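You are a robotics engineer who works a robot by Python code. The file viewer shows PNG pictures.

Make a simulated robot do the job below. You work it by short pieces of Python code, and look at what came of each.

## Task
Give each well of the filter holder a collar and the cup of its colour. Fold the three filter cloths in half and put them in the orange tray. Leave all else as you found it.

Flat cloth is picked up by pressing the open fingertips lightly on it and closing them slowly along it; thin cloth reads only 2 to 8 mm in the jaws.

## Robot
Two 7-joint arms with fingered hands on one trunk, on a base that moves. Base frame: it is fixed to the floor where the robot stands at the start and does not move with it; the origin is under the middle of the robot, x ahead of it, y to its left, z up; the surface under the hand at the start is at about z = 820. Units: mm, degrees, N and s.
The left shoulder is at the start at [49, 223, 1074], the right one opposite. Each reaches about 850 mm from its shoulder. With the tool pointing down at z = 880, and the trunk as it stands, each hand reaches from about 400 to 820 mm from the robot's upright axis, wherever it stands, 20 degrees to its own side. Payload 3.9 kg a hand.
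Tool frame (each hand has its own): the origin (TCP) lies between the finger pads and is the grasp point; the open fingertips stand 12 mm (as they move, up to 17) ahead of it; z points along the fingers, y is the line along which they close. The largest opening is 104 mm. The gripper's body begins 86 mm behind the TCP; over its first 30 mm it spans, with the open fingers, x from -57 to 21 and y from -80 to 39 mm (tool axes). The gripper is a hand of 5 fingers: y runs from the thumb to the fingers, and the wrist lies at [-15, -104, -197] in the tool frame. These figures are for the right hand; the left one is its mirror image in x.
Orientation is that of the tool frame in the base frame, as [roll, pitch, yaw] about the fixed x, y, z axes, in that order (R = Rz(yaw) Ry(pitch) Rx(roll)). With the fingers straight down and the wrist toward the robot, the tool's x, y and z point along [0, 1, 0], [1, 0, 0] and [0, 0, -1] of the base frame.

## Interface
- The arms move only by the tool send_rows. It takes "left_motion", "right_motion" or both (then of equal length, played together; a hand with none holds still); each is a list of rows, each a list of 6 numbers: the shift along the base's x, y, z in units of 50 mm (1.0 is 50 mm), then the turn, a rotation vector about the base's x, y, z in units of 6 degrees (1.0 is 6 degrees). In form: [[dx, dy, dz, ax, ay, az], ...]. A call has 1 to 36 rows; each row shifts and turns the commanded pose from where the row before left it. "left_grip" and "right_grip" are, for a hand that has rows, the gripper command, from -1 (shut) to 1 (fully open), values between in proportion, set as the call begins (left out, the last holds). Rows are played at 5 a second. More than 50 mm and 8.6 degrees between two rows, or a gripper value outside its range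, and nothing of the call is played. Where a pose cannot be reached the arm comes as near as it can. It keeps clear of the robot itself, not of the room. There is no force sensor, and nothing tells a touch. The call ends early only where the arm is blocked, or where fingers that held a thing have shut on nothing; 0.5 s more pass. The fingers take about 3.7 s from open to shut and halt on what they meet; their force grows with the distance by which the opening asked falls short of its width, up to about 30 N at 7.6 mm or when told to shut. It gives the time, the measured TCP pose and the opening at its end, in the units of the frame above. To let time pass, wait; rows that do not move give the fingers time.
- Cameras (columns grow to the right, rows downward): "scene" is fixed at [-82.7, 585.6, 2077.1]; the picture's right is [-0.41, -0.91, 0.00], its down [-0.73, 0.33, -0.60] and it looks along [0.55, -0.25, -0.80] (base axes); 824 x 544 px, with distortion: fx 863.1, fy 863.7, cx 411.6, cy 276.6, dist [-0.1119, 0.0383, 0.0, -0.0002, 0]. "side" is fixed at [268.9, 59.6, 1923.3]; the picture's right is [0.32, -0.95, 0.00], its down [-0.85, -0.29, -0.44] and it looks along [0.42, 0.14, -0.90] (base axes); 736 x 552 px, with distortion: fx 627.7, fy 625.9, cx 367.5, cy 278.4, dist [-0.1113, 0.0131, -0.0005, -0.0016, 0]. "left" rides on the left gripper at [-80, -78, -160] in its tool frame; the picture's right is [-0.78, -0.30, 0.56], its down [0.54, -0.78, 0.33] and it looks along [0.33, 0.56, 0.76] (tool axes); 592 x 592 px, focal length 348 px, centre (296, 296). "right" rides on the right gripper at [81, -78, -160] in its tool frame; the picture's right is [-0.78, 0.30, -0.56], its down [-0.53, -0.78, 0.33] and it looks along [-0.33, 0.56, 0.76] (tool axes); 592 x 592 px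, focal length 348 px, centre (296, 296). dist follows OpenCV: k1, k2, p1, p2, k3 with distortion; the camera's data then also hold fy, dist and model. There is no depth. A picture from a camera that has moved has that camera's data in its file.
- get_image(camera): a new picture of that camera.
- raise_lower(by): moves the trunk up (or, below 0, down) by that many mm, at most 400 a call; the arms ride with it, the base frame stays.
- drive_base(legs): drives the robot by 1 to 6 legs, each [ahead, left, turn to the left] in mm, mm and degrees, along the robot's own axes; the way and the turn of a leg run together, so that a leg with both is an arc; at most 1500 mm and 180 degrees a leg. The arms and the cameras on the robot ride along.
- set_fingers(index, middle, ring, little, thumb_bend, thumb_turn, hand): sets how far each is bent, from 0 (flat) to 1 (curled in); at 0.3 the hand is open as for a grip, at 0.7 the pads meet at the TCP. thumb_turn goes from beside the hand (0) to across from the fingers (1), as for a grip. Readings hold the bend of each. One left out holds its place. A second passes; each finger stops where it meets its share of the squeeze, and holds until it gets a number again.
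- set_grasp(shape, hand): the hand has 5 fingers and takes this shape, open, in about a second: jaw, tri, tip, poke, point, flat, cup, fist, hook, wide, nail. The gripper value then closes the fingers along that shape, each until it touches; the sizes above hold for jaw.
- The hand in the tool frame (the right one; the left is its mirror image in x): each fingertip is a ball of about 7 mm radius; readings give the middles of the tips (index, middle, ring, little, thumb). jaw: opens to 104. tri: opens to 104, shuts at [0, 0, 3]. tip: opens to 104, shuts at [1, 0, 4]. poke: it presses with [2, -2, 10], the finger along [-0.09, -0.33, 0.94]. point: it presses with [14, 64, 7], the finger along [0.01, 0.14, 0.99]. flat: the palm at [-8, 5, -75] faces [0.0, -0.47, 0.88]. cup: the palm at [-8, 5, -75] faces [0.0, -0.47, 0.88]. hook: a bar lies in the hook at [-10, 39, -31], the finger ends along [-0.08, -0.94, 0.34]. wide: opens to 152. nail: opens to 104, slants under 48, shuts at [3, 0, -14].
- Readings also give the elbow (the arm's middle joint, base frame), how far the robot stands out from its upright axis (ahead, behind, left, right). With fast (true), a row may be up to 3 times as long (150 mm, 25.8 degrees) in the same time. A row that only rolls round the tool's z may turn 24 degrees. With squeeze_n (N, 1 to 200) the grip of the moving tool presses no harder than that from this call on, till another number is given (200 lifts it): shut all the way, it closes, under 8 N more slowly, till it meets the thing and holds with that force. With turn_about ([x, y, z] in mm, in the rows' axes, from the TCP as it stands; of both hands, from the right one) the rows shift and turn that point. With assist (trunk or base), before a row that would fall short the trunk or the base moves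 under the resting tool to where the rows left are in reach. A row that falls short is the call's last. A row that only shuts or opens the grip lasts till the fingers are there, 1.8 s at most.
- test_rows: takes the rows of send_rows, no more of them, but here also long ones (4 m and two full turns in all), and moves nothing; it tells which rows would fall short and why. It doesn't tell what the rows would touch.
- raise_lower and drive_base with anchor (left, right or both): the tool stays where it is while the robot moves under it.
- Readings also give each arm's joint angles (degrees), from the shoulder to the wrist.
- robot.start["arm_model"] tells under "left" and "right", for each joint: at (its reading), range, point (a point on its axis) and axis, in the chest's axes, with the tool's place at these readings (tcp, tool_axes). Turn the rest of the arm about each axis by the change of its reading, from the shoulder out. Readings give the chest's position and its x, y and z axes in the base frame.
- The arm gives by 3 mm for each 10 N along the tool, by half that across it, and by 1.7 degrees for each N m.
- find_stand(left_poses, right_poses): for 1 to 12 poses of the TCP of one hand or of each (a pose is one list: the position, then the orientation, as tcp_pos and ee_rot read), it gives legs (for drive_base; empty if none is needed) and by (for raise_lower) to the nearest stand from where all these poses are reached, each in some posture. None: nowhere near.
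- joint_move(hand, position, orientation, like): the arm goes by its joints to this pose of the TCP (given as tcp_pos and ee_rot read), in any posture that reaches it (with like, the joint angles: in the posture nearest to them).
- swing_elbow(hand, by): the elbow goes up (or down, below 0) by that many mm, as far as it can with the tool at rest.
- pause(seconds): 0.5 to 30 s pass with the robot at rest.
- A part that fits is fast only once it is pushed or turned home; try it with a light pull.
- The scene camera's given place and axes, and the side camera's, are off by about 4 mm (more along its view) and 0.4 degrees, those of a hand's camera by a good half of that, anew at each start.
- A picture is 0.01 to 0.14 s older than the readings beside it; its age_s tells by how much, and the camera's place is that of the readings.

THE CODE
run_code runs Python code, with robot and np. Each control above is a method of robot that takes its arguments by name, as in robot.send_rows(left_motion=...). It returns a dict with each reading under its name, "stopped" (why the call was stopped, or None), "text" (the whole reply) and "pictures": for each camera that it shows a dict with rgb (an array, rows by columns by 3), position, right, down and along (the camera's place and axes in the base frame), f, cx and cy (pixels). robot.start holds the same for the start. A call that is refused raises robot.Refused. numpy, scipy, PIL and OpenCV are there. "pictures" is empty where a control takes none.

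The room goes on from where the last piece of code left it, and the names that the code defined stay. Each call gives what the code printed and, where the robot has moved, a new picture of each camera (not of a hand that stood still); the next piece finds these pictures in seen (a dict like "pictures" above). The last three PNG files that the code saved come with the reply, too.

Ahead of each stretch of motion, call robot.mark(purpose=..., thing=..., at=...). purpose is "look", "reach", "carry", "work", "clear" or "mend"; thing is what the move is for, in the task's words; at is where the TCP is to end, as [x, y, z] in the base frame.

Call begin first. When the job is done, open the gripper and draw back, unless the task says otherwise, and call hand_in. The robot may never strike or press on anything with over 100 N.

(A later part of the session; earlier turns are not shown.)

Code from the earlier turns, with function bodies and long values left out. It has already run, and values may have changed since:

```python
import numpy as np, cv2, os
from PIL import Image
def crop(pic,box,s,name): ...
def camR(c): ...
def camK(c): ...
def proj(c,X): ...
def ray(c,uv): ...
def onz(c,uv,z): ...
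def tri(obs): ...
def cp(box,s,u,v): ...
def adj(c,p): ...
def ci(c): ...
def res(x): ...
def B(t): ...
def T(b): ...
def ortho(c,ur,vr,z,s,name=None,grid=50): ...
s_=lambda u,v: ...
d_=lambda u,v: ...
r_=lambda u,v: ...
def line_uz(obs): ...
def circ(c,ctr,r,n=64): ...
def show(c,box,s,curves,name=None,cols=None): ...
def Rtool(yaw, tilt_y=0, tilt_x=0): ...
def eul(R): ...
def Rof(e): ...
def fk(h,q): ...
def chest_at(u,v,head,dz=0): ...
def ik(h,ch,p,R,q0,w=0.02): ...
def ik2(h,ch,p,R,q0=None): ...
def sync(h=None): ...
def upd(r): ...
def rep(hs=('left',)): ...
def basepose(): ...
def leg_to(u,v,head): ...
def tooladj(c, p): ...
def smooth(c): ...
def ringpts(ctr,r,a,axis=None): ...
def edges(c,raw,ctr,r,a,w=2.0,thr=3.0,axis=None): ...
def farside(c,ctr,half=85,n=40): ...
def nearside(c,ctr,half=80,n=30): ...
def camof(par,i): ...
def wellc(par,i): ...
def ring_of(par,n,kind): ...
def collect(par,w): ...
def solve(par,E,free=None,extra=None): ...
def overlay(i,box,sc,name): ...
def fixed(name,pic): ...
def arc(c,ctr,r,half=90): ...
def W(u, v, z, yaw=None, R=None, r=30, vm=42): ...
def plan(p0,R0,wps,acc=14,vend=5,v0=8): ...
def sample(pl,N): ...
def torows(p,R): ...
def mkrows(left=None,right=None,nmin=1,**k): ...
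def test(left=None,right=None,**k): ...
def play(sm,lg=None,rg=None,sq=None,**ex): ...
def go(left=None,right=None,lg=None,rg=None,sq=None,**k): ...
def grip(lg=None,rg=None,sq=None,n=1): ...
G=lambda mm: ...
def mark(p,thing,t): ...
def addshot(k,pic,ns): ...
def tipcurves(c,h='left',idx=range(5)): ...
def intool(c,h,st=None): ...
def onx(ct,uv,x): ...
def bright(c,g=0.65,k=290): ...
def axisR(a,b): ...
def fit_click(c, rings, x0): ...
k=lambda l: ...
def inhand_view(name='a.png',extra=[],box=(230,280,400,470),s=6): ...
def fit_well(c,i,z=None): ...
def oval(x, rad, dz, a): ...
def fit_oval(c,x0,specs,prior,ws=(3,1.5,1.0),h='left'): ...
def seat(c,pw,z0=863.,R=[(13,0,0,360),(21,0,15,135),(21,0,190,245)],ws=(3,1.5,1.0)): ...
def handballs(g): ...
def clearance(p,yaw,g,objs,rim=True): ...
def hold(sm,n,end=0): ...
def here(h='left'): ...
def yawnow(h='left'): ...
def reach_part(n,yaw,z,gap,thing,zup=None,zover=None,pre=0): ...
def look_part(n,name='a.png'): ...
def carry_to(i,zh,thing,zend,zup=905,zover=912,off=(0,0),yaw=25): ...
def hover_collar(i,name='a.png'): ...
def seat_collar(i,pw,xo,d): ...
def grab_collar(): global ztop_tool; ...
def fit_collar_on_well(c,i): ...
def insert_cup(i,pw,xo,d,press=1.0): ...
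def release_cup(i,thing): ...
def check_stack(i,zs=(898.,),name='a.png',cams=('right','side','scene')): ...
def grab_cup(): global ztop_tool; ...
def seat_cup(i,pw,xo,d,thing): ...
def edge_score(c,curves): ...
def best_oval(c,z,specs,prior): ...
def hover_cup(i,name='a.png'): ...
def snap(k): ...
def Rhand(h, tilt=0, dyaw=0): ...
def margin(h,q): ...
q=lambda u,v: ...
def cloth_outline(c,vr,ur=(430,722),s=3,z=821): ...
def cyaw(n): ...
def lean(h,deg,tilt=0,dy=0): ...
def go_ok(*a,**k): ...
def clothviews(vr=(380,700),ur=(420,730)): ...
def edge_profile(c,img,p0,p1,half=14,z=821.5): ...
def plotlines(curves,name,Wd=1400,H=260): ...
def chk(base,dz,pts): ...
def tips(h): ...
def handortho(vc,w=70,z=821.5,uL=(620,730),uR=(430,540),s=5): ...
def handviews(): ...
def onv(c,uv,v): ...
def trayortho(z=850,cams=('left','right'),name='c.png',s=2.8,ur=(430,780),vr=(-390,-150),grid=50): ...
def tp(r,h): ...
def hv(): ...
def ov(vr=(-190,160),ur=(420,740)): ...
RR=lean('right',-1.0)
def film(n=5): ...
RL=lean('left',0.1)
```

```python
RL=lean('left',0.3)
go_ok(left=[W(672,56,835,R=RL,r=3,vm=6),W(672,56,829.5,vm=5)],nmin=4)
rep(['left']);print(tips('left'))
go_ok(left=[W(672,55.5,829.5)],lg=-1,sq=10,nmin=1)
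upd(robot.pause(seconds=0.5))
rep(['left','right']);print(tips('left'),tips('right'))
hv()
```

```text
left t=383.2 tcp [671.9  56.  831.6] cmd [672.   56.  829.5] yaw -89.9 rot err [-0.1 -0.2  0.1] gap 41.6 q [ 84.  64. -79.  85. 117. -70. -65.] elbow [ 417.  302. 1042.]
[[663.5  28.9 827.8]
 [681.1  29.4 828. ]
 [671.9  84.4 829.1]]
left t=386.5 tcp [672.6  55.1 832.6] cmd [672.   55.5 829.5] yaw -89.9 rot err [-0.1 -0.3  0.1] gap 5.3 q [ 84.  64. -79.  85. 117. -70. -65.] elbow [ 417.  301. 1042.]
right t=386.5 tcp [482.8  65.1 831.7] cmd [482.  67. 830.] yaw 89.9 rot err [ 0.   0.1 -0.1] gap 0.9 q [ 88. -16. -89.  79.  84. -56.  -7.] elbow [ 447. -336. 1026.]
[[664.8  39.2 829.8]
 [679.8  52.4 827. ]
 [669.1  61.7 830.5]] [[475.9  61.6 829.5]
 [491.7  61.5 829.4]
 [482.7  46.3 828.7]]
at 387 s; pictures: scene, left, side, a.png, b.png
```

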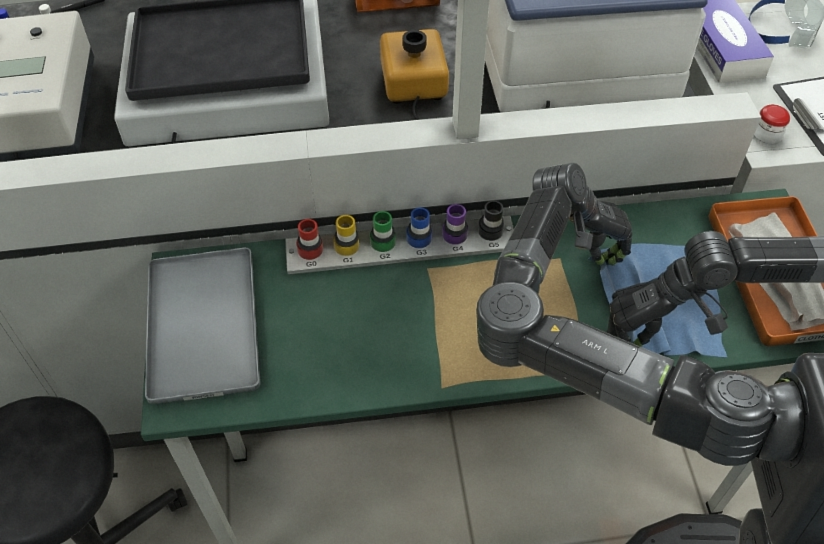

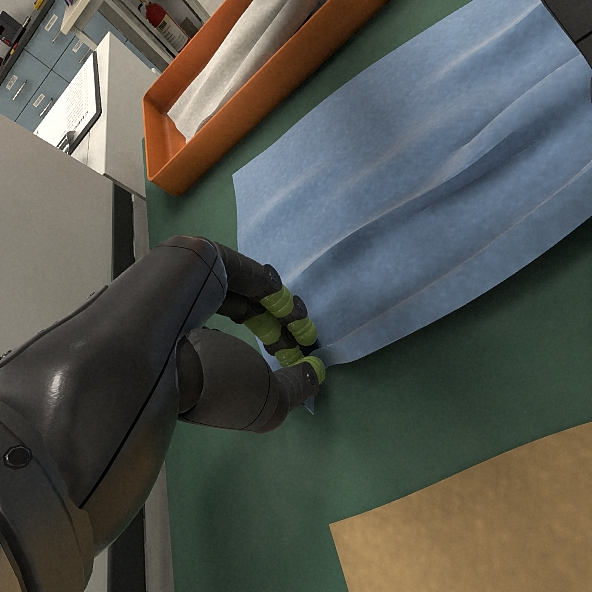

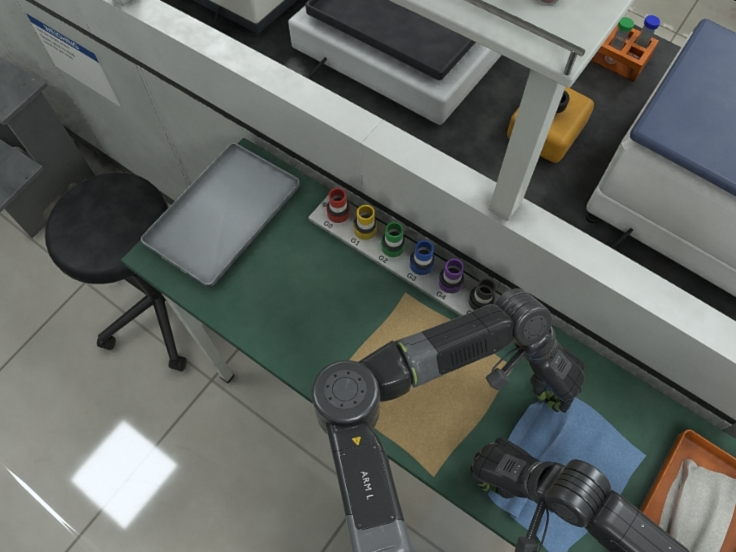

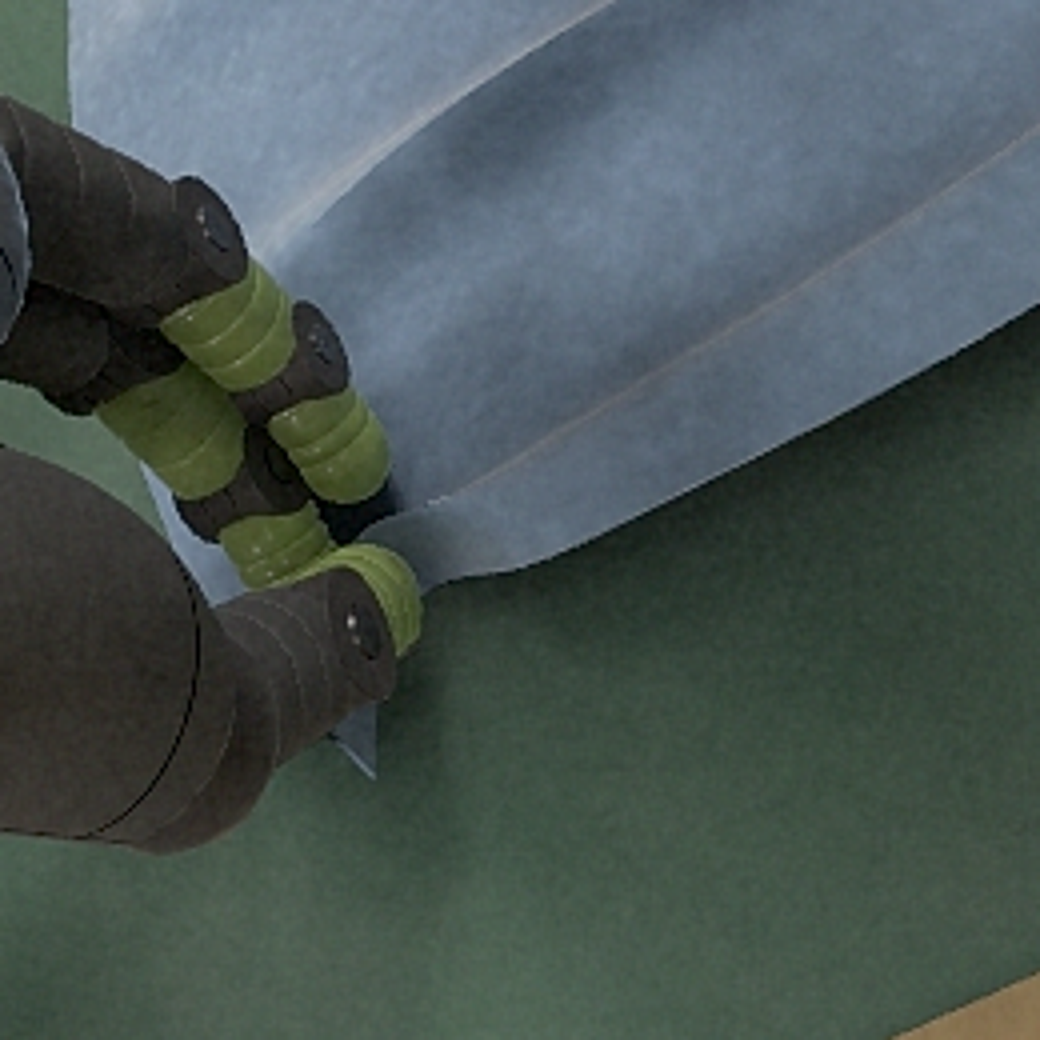

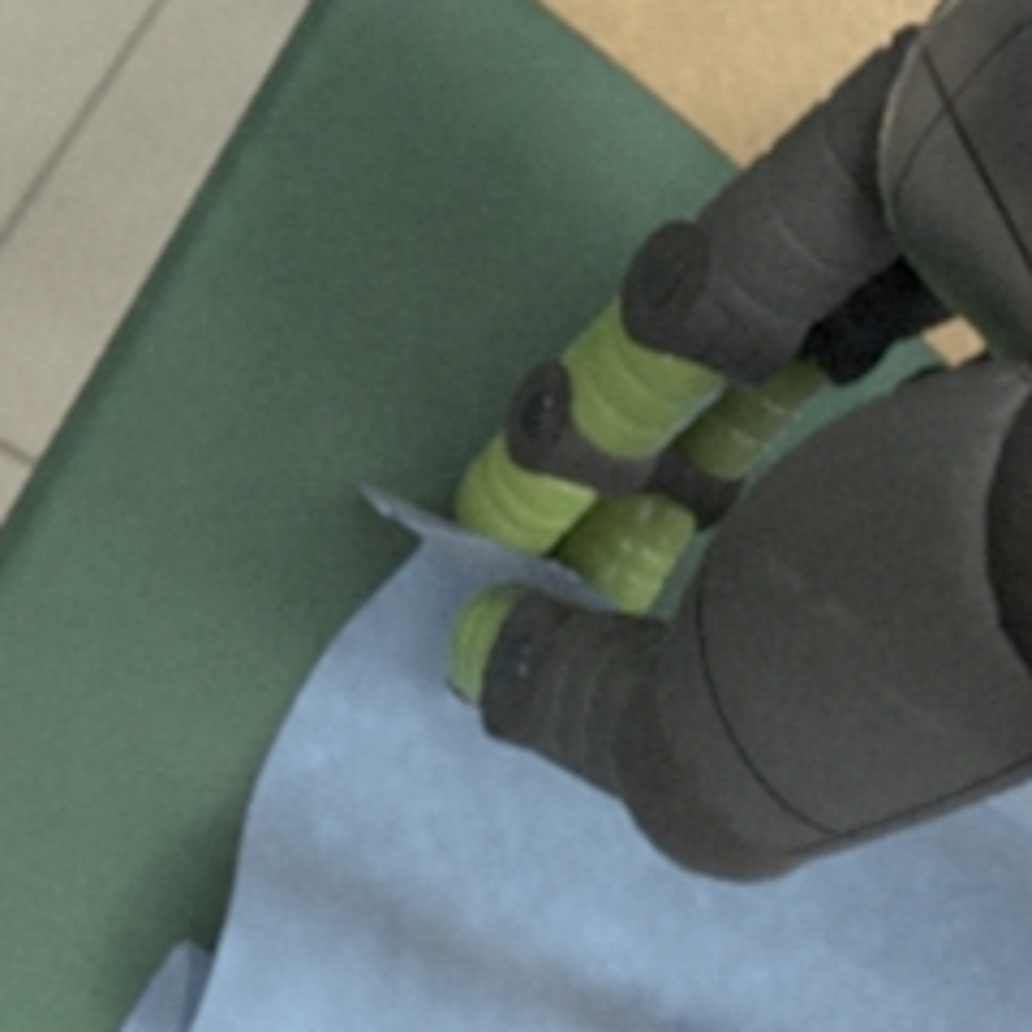

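```python
go_ok(left=[W(672,55.5,833.0,vm=2)],lg=-1,sq=13,nmin=4)
rep(['left']);print(tips('left'))
crop(bright(snap('left'),0.8,270),(220,260,420,460),4,'c.png')
mark('carry','blue filter cloth',[672,55,860])
go_ok(left=[W(672,54,858,vm=6)],right=[W(483,63,858,vm=6)],nmin=5)
rep(['left','right']);print(tips('left'),tips('right'))
hv()
```

```text
left t=387.6 tcp [671.7  55.3 832.5] cmd [672.   55.5 833. ] yaw -89.9 rot err [ 0.1 -0.1  0.1] gap 3.6 q [ 84.  64. -79.  86. 117. -70. -65.] elbow [ 417.  301. 1042.]
[[663.9  40.3 830.2]
 [681.2  62.6 832.4]
 [669.1  50.2 834.9]]
STOPPED: stopped in row 5 (left hand): the held thing left the tool; the commanded pose is now the measured one
time: 389.1
left_tcp_pos: [658.7, -144.5, 858.1]
left_ee_rot: [179.7, -0.2, -16.9]
left_finger_gap: 0.0
left_shape: tri
left_bend: [0.66, 0.72, 0.95, 0.96, 0.7, 1.0]
left_fingertips: [[-9.0, 11.0, 5.2], [8.1, -0.6, 2.5], [25.2, -6.5, -55.0], [35.5, -9.2, -60.2], [-2.5, -0.1, 2.0]]
left_joint angles: [86.5, 63.9, -77.7, 86.2, 117.1, -72.5, -62.3]
left_elbow: [488.0, 166.0, 1049.0]
right_tcp_pos: [480.8, -81.1, 857.1]
right_ee_rot: [-179.3, -0.1, 162.9]
right_finger_gap: 0.4
right_shape: tri
right_bend: [0.72, 0.73, 1.0, 1.0, 0.62, 1.0]
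right_fingertips: [[6.5, -1.3, 2.2], [-8.1, -3.2, 3.5], [-24.9, -5.7, -65.6], [-36.8, -4.8, -70.0], [-0.5, -17.9, 2.9]]
right_joint angles: [90.3, -15.5, -86.4, 80.4, 85.6, -58.0, -6.1]
right_elbow: [330.0, -457.0, 1038.0]
left joints allow a turn about the tool's z of: [120.0, -210.0]
right joints allow a turn about the tool's z of: [60.0, -30.0]
trunk travel left (down, up): [-198.0, 194.0]
robot x, y, heading: [67.2, -189.7, -27.6]
stands out: [570.0, 420.0, 580.0, 290.0]
chest position: [78.8, -190.7, 1081.0]
chest axes: [[0.8781, -0.4588, -0.1358], [0.4628, 0.8865, -0.0027], [0.1216, -0.0605, 0.9907]]
stopped in row 5 (left hand): the held thing left the tool; the commanded pose is now the measured one
left t=389.1 tcp [672.2  54.4 858.1] cmd [672.2  54.4 858.1] yaw -89.9 rot err [0. 0. 0.] gap 0.0 q [ 86.  64. -78.  86. 117. -72. -62.] elbow [ 418.  301. 1049.]
right t=389.1 tcp [483.5  63.  857.1] cmd [483.5  63.  857.1] yaw 89.9 rot err [0. 0. 0.] gap 0.4 q [ 90. -16. -86.  80.  86. -58.  -6.] elbow [ 449. -341. 1038.]
[[663.2  43.4 852.9]
 [680.3  55.  855.6]
 [669.7  54.5 856.1]] [[477.   61.7 854.9]
 [491.6  59.8 853.6]
 [484.   45.1 854.4]]
at 389 s; pictures: scene, right, left, side, c.png, a.png, b.png
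```

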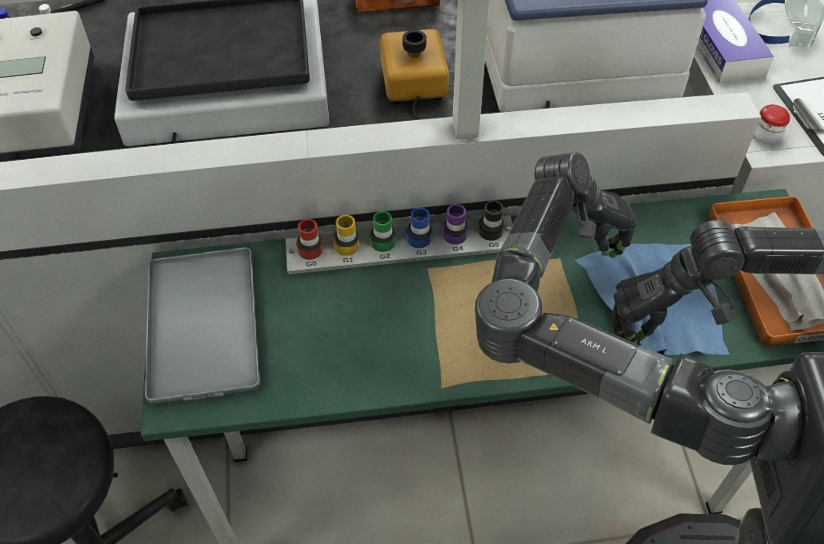

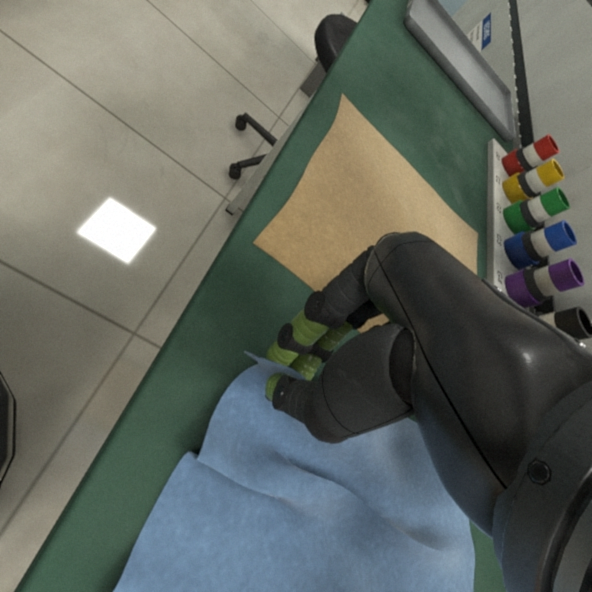

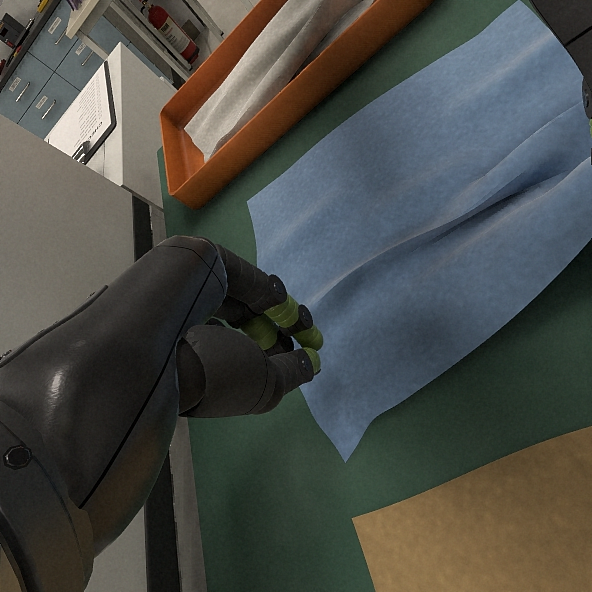

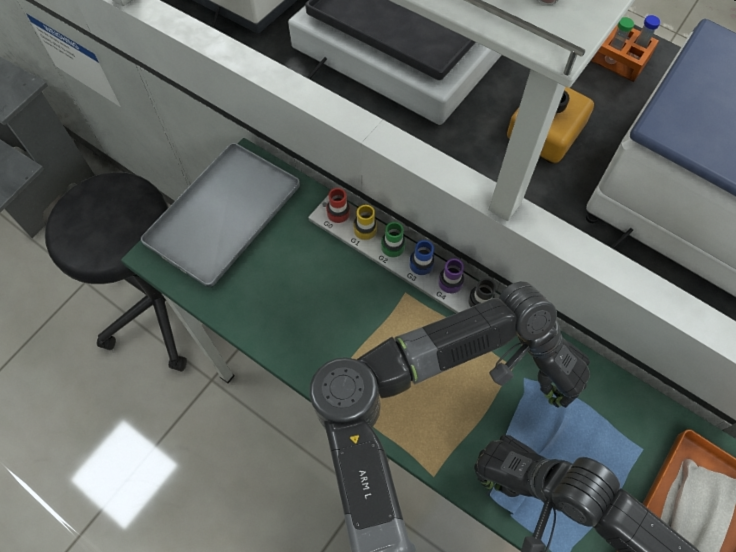

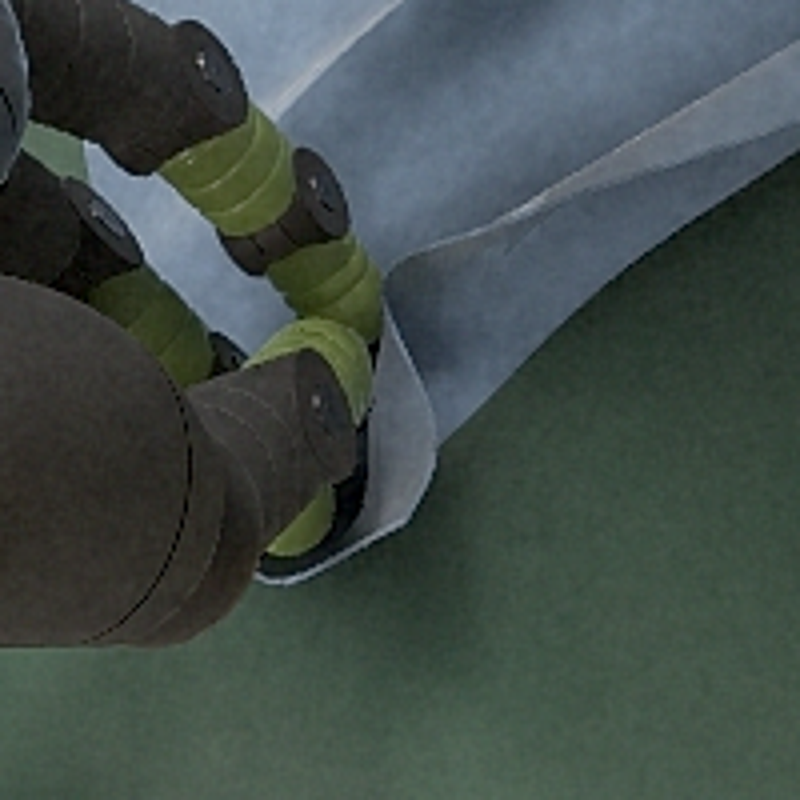

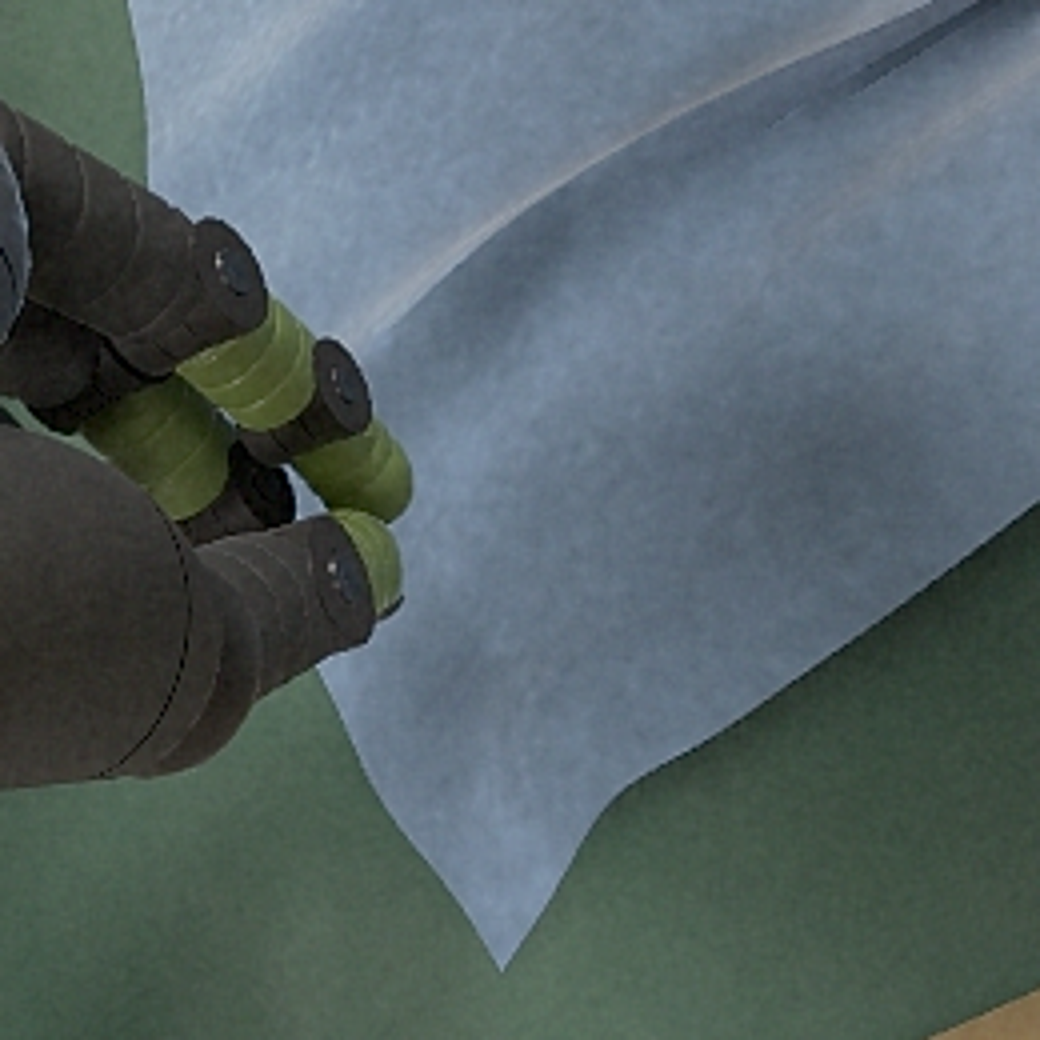

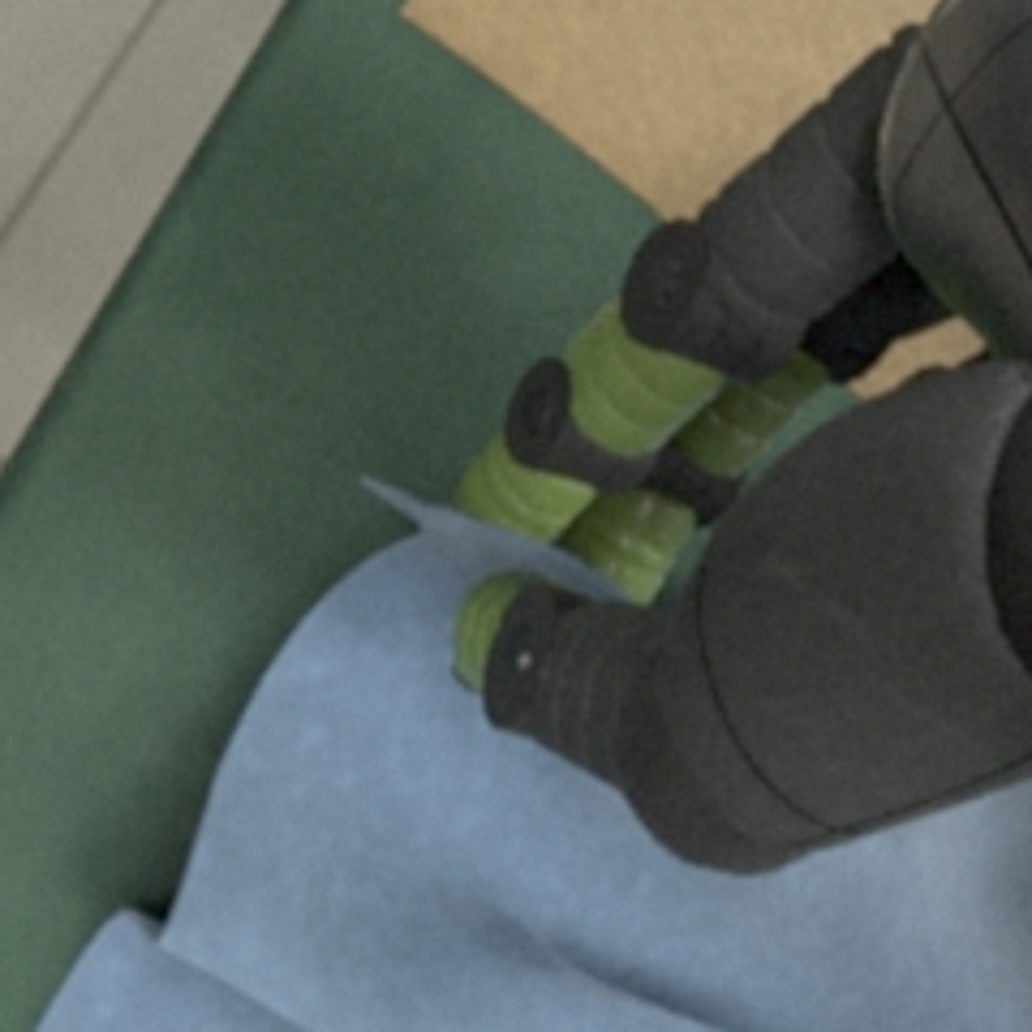

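```python
ims=[ortho(bright(snap(k),0.8,270),(520,730),(-20,150),821.5,3,grid=10 if k=='left' else 50) for k in ('left','scene','side')]
Image.fromarray(np.hstack(ims)).save('c.png')
```

```text
at 389 s; pictures: c.png
```

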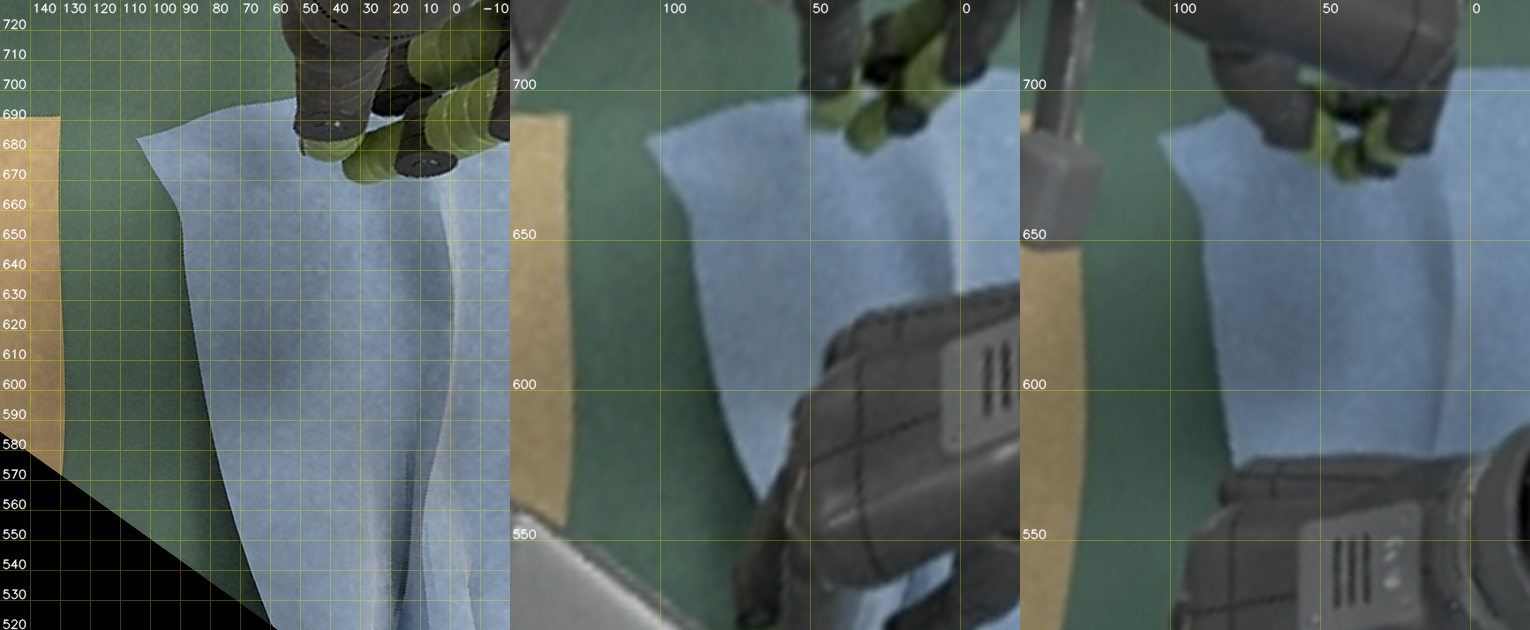

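```python
RL=lean('left',0.9,0,6)
mark('mend','blue filter cloth',[657,69,831])
go_ok(left=[W(660,68,853,R=RL,r=6,vm=8),W(656,69,837,vm=8)],lg=G(39),sq=13,nmin=7)
rep(['left','right']);print(tips('left'),tips('right'))
hv();handortho(65,uL=(600,710),uR=(425,535))
```

```text
left t=390.9 tcp [656.1  69.4 836.7] cmd [656.  69. 837.] yaw -84.1 rot err [-0.1  0.2 -0.1] gap 36.0 q [ 83.  69. -78.  91. 116. -66. -59.] elbow [ 393.  320. 1046.]
right t=390.9 tcp [483.5  62.9 856.9] cmd [483.5  63.  857.1] yaw 89.9 rot err [0. 0. 0.] gap 0.4 q [ 90. -15. -86.  80.  86. -58.  -6.] elbow [ 449. -341. 1037.]
[[649.6  41.2 833. ]
 [666.5  44.5 833. ]
 [653.2  95.3 832.9]] [[477.   61.6 854.7]
 [491.6  59.7 853.4]
 [484.   45.  854.2]]
at 391 s; pictures: scene, left, side, a.png, b.png, c.png
```

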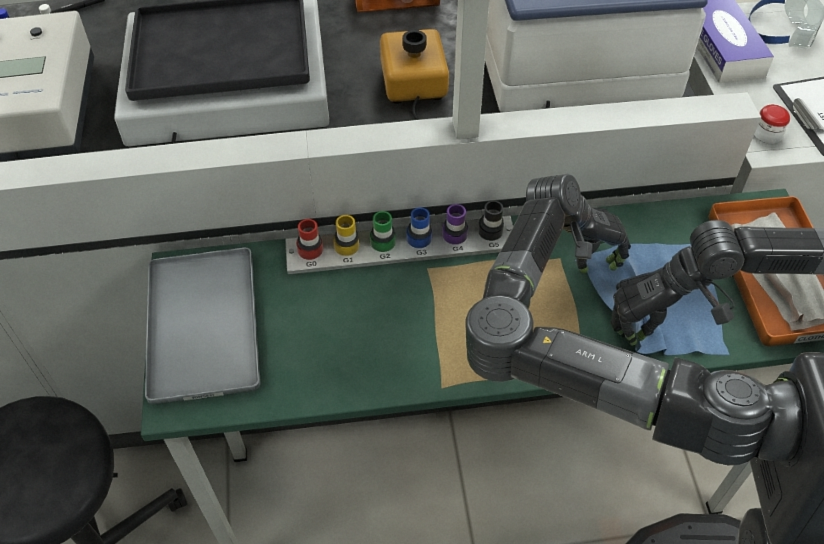

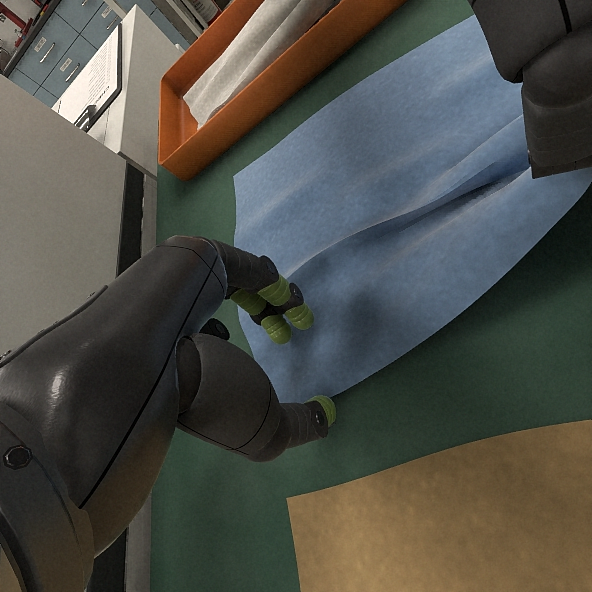

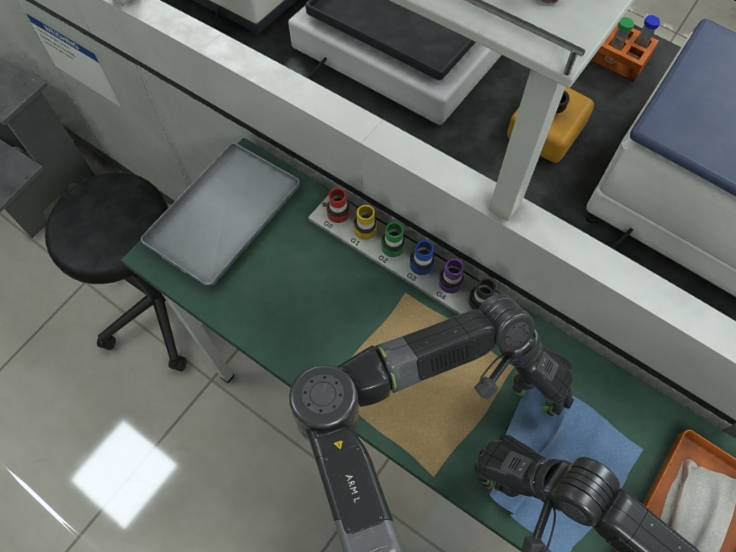

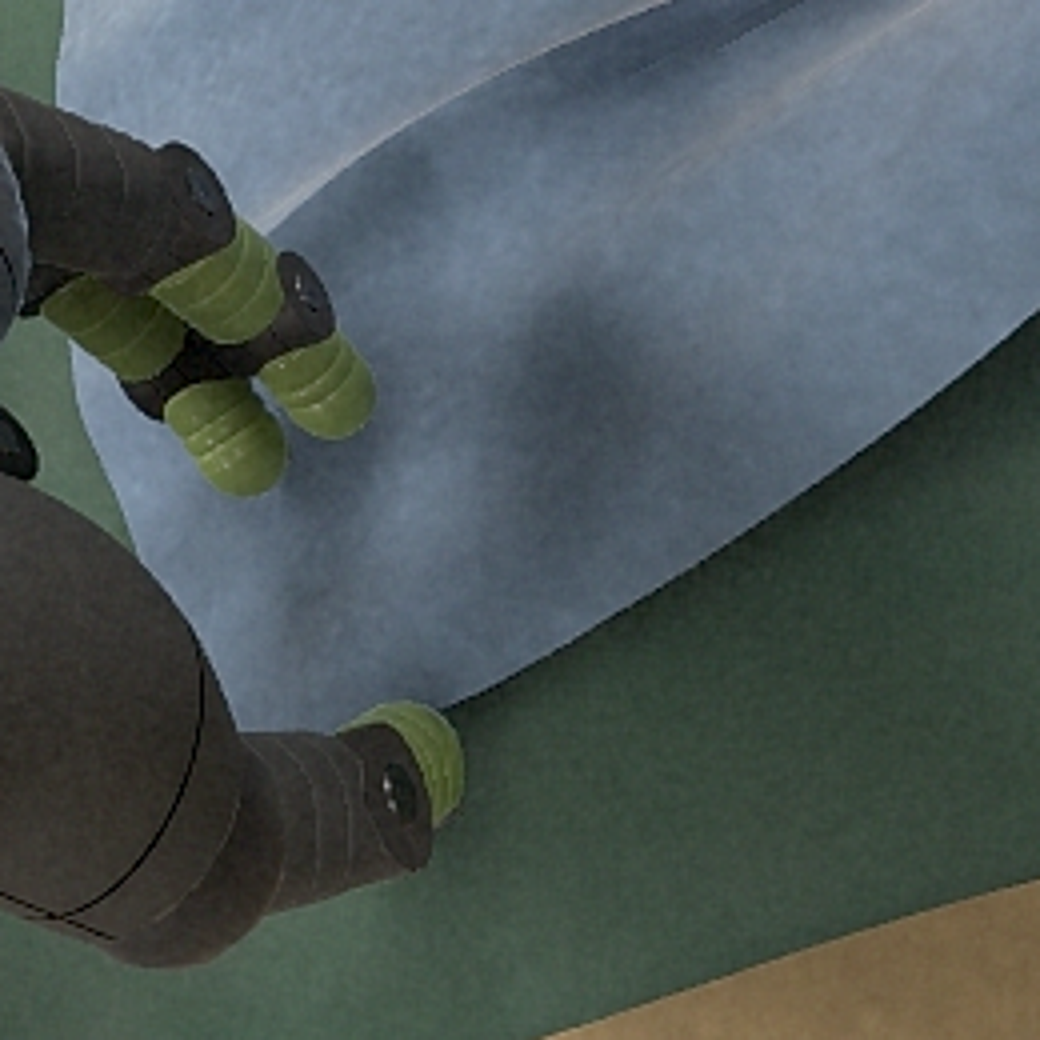

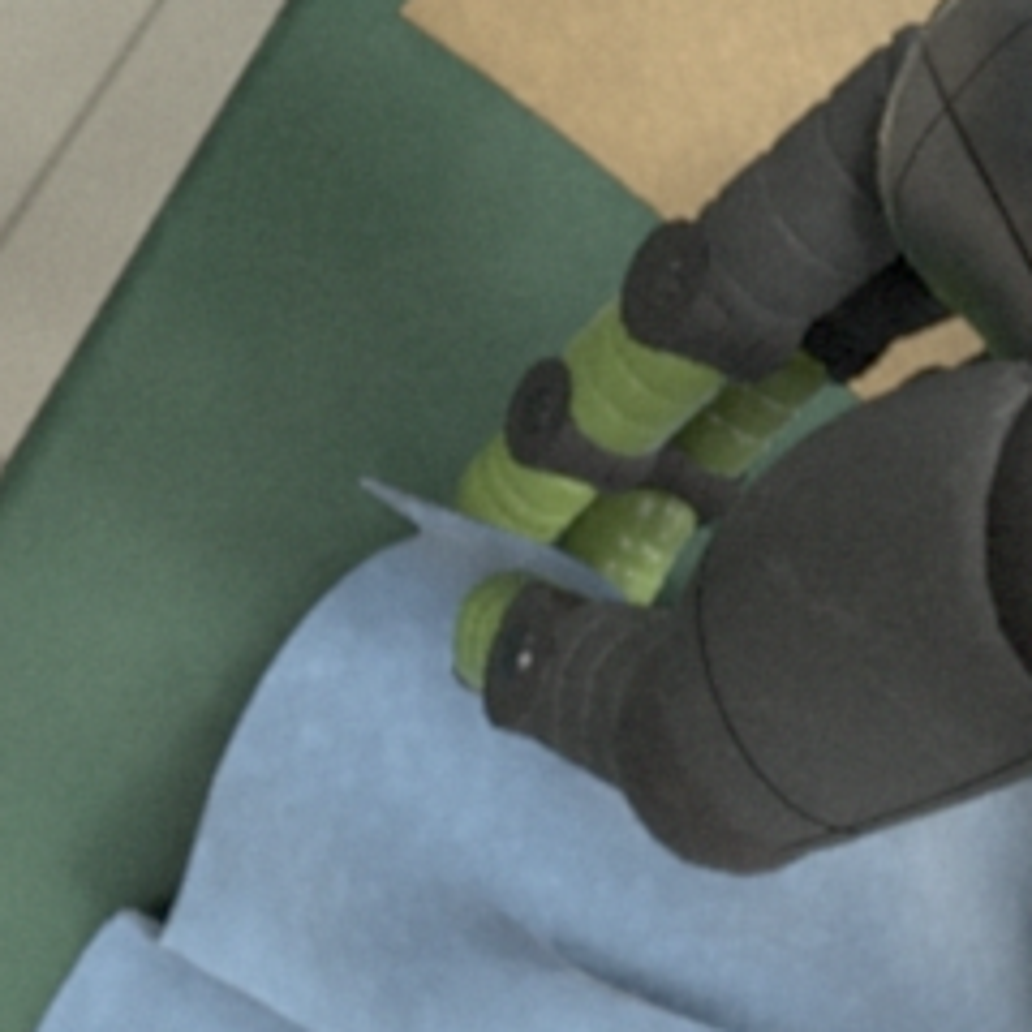

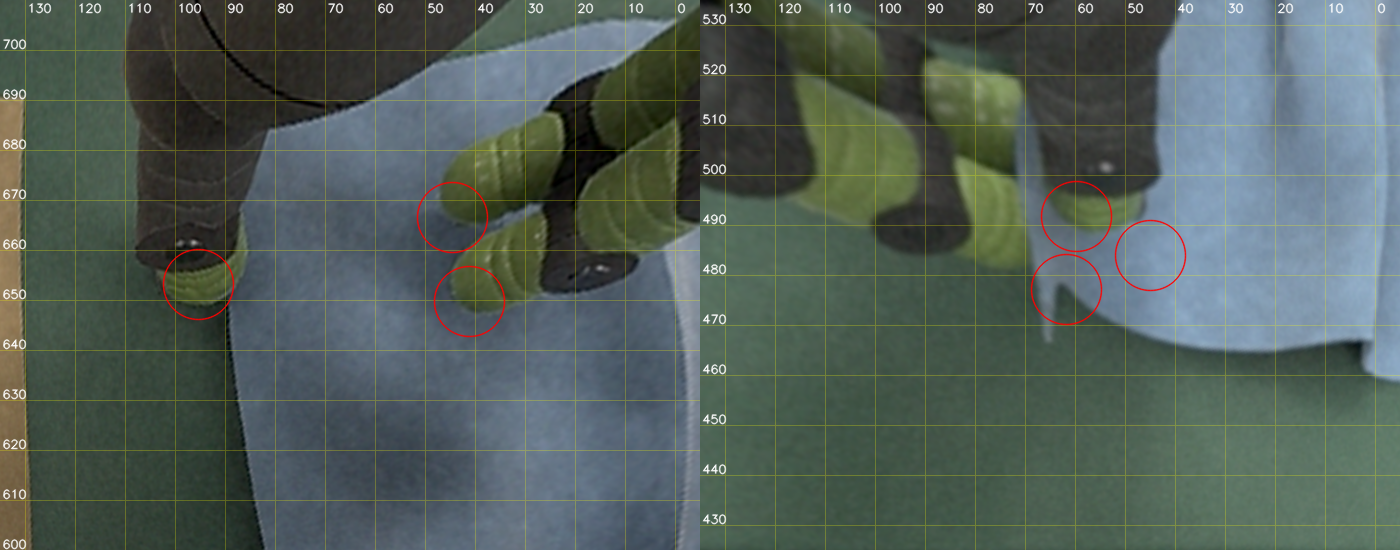

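```python
go_ok(left=[W(656,67,830.6,vm=5)],nmin=3)
print(tips('left'))
go_ok(left=[W(656.5,61,830.6,r=2,vm=2),W(657,58,831.6,vm=2)],lg=-1,sq=13,nmin=6)
upd(robot.pause(seconds=0.5))
rep(['left','right']);print(tips('left'),tips('right'))
hv()
```

```text
[[649.5  38.9 828.7]
 [666.4  42.3 828.8]
 [653.3  94.9 829.6]]
left t=394.1 tcp [657.9  58.8 833.3] cmd [657.   58.  831.6] yaw -84.1 rot err [ 0.   0.1 -0.1] gap 0.0 q [ 82.  68. -78.  92. 115. -65. -58.] elbow [ 398.  316. 1043.]
right t=394.1 tcp [483.4  63.  856.9] cmd [483.5  63.  857.1] yaw 89.9 rot err [0. 0. 0.] gap 0.4 q [ 90. -16. -86.  80.  86. -58.  -6.] elbow [ 449. -341. 1037.]
[[648.1  57.5 830.8]
 [664.7  58.1 828.4]
 [655.4  70.  829.7]] [[476.9  61.7 854.7]
 [491.5  59.7 853.4]
 [483.9  45.1 854.2]]
at 394 s; pictures: scene, left, side, a.png, b.png
```

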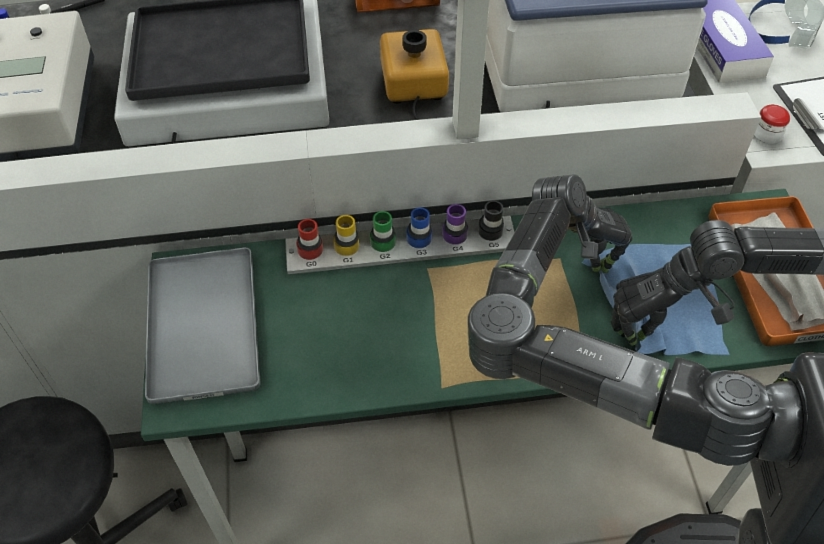

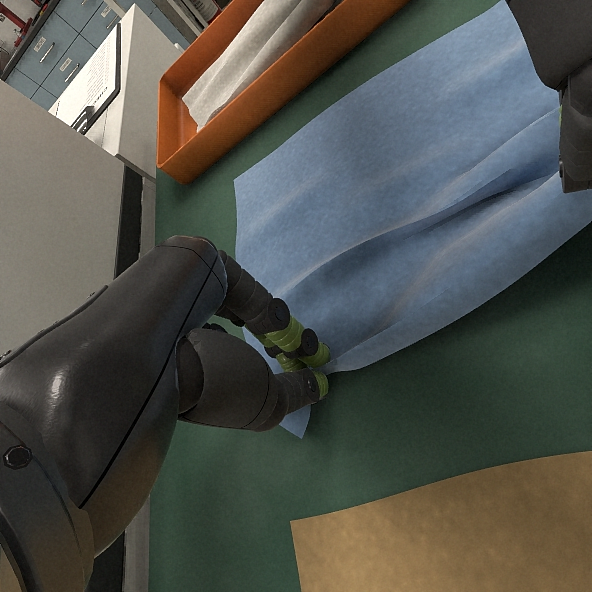

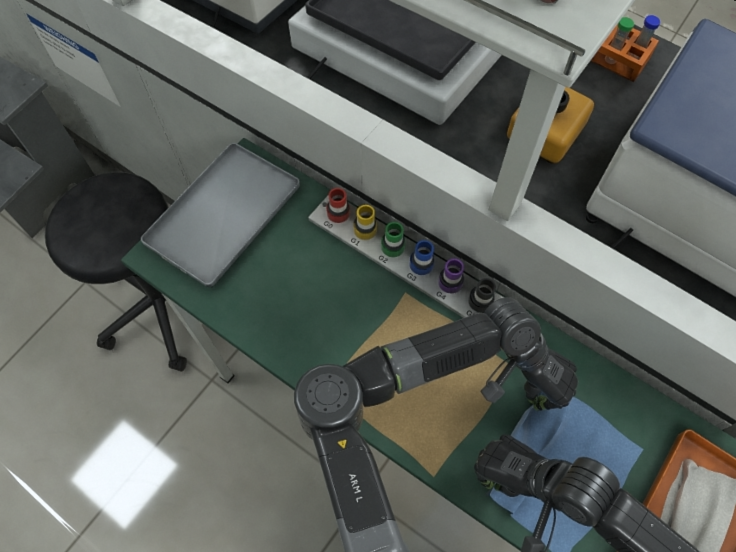

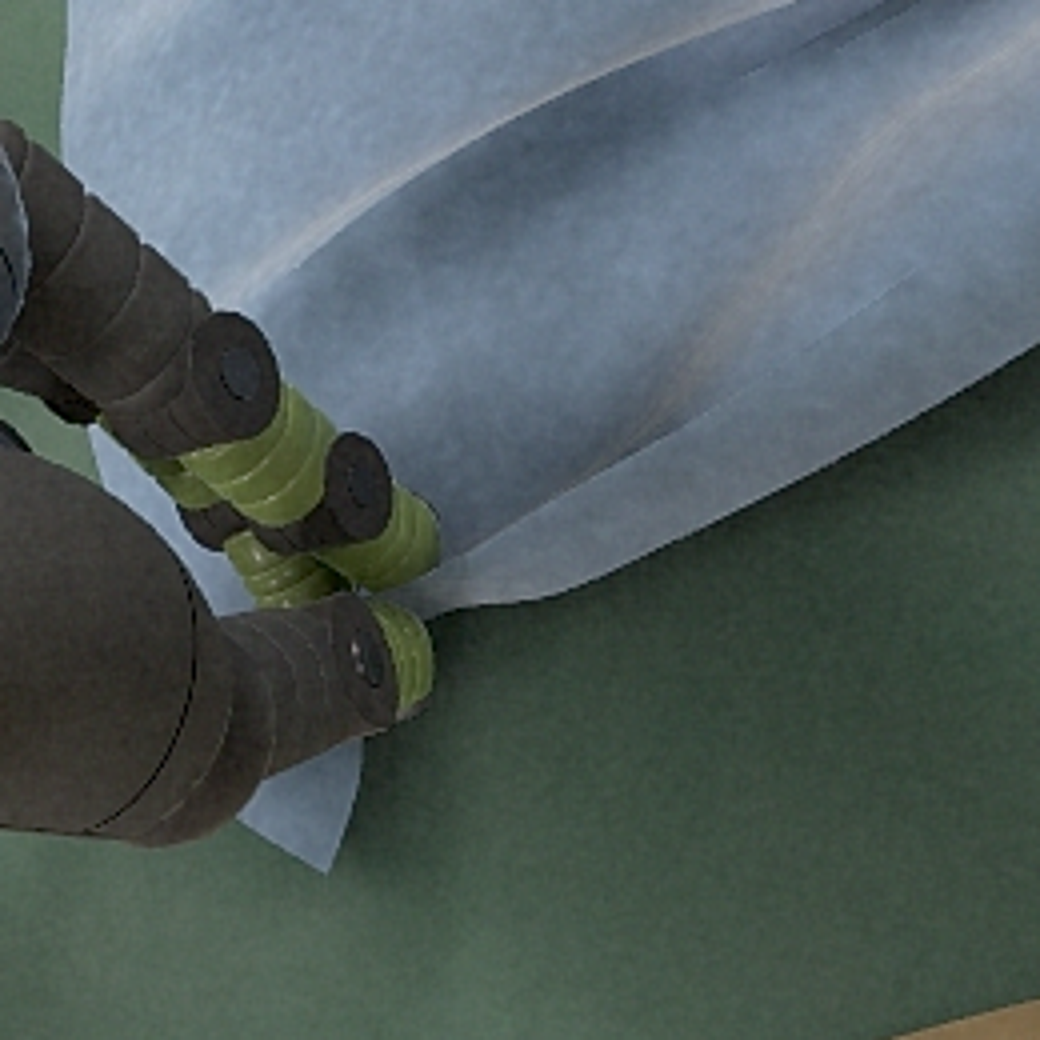

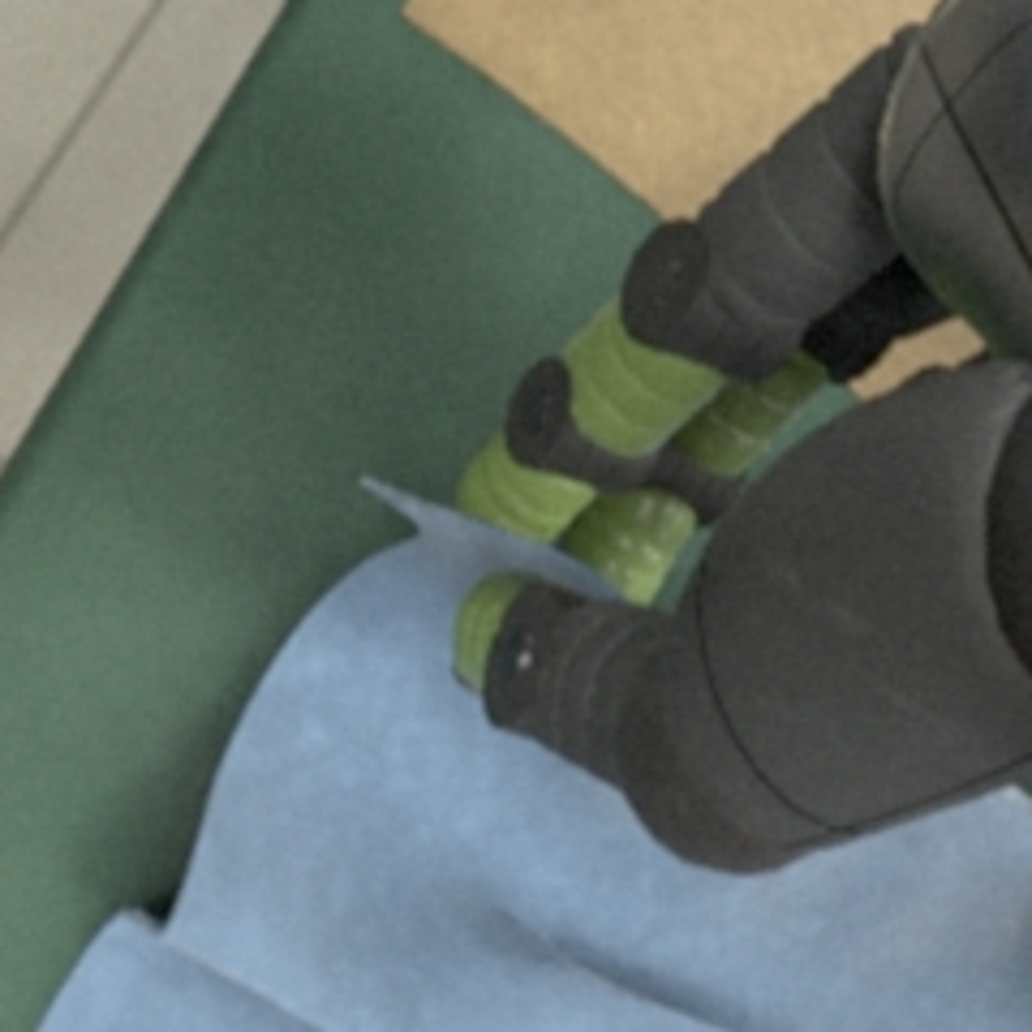

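```python
RL=lean('left',0.5,0,3)
mark('carry','blue filter cloth',[659,56,872])
go_ok(left=[W(658,58,845,vm=3,r=4),W(659,56,872,R=RL,vm=7)],right=[W(483.5,63,858,vm=1,r=1),W(484,66,872,vm=3)],nmin=8)
rep(['left','right']);print(tips('left'),tips('right'))
hv()
```

```text
left t=396.2 tcp [659.4  56.9 872.3] cmd [659.  56. 872.] yaw -86.7 rot err [0.3 0.  0.3] gap 0.0 q [ 86.  67. -76.  91. 116. -72. -57.] elbow [ 404.  312. 1053.]
right t=396.2 tcp [484.7  66.3 871.7] cmd [484.  66. 872.] yaw 89.9 rot err [-0.1  0.   0. ] gap 0.4 q [ 94. -16. -88.  80.  90. -56.  -6.] elbow [ 450. -337. 1059.]
[[649.2  57.2 869.3]
 [666.2  55.9 867.4]
 [657.5  69.8 867.4]] [[478.2  65.  869.5]
 [492.8  63.  868.2]
 [485.2  48.4 869. ]]
at 396 s; pictures: scene, right, left, side, a.png, b.png
```

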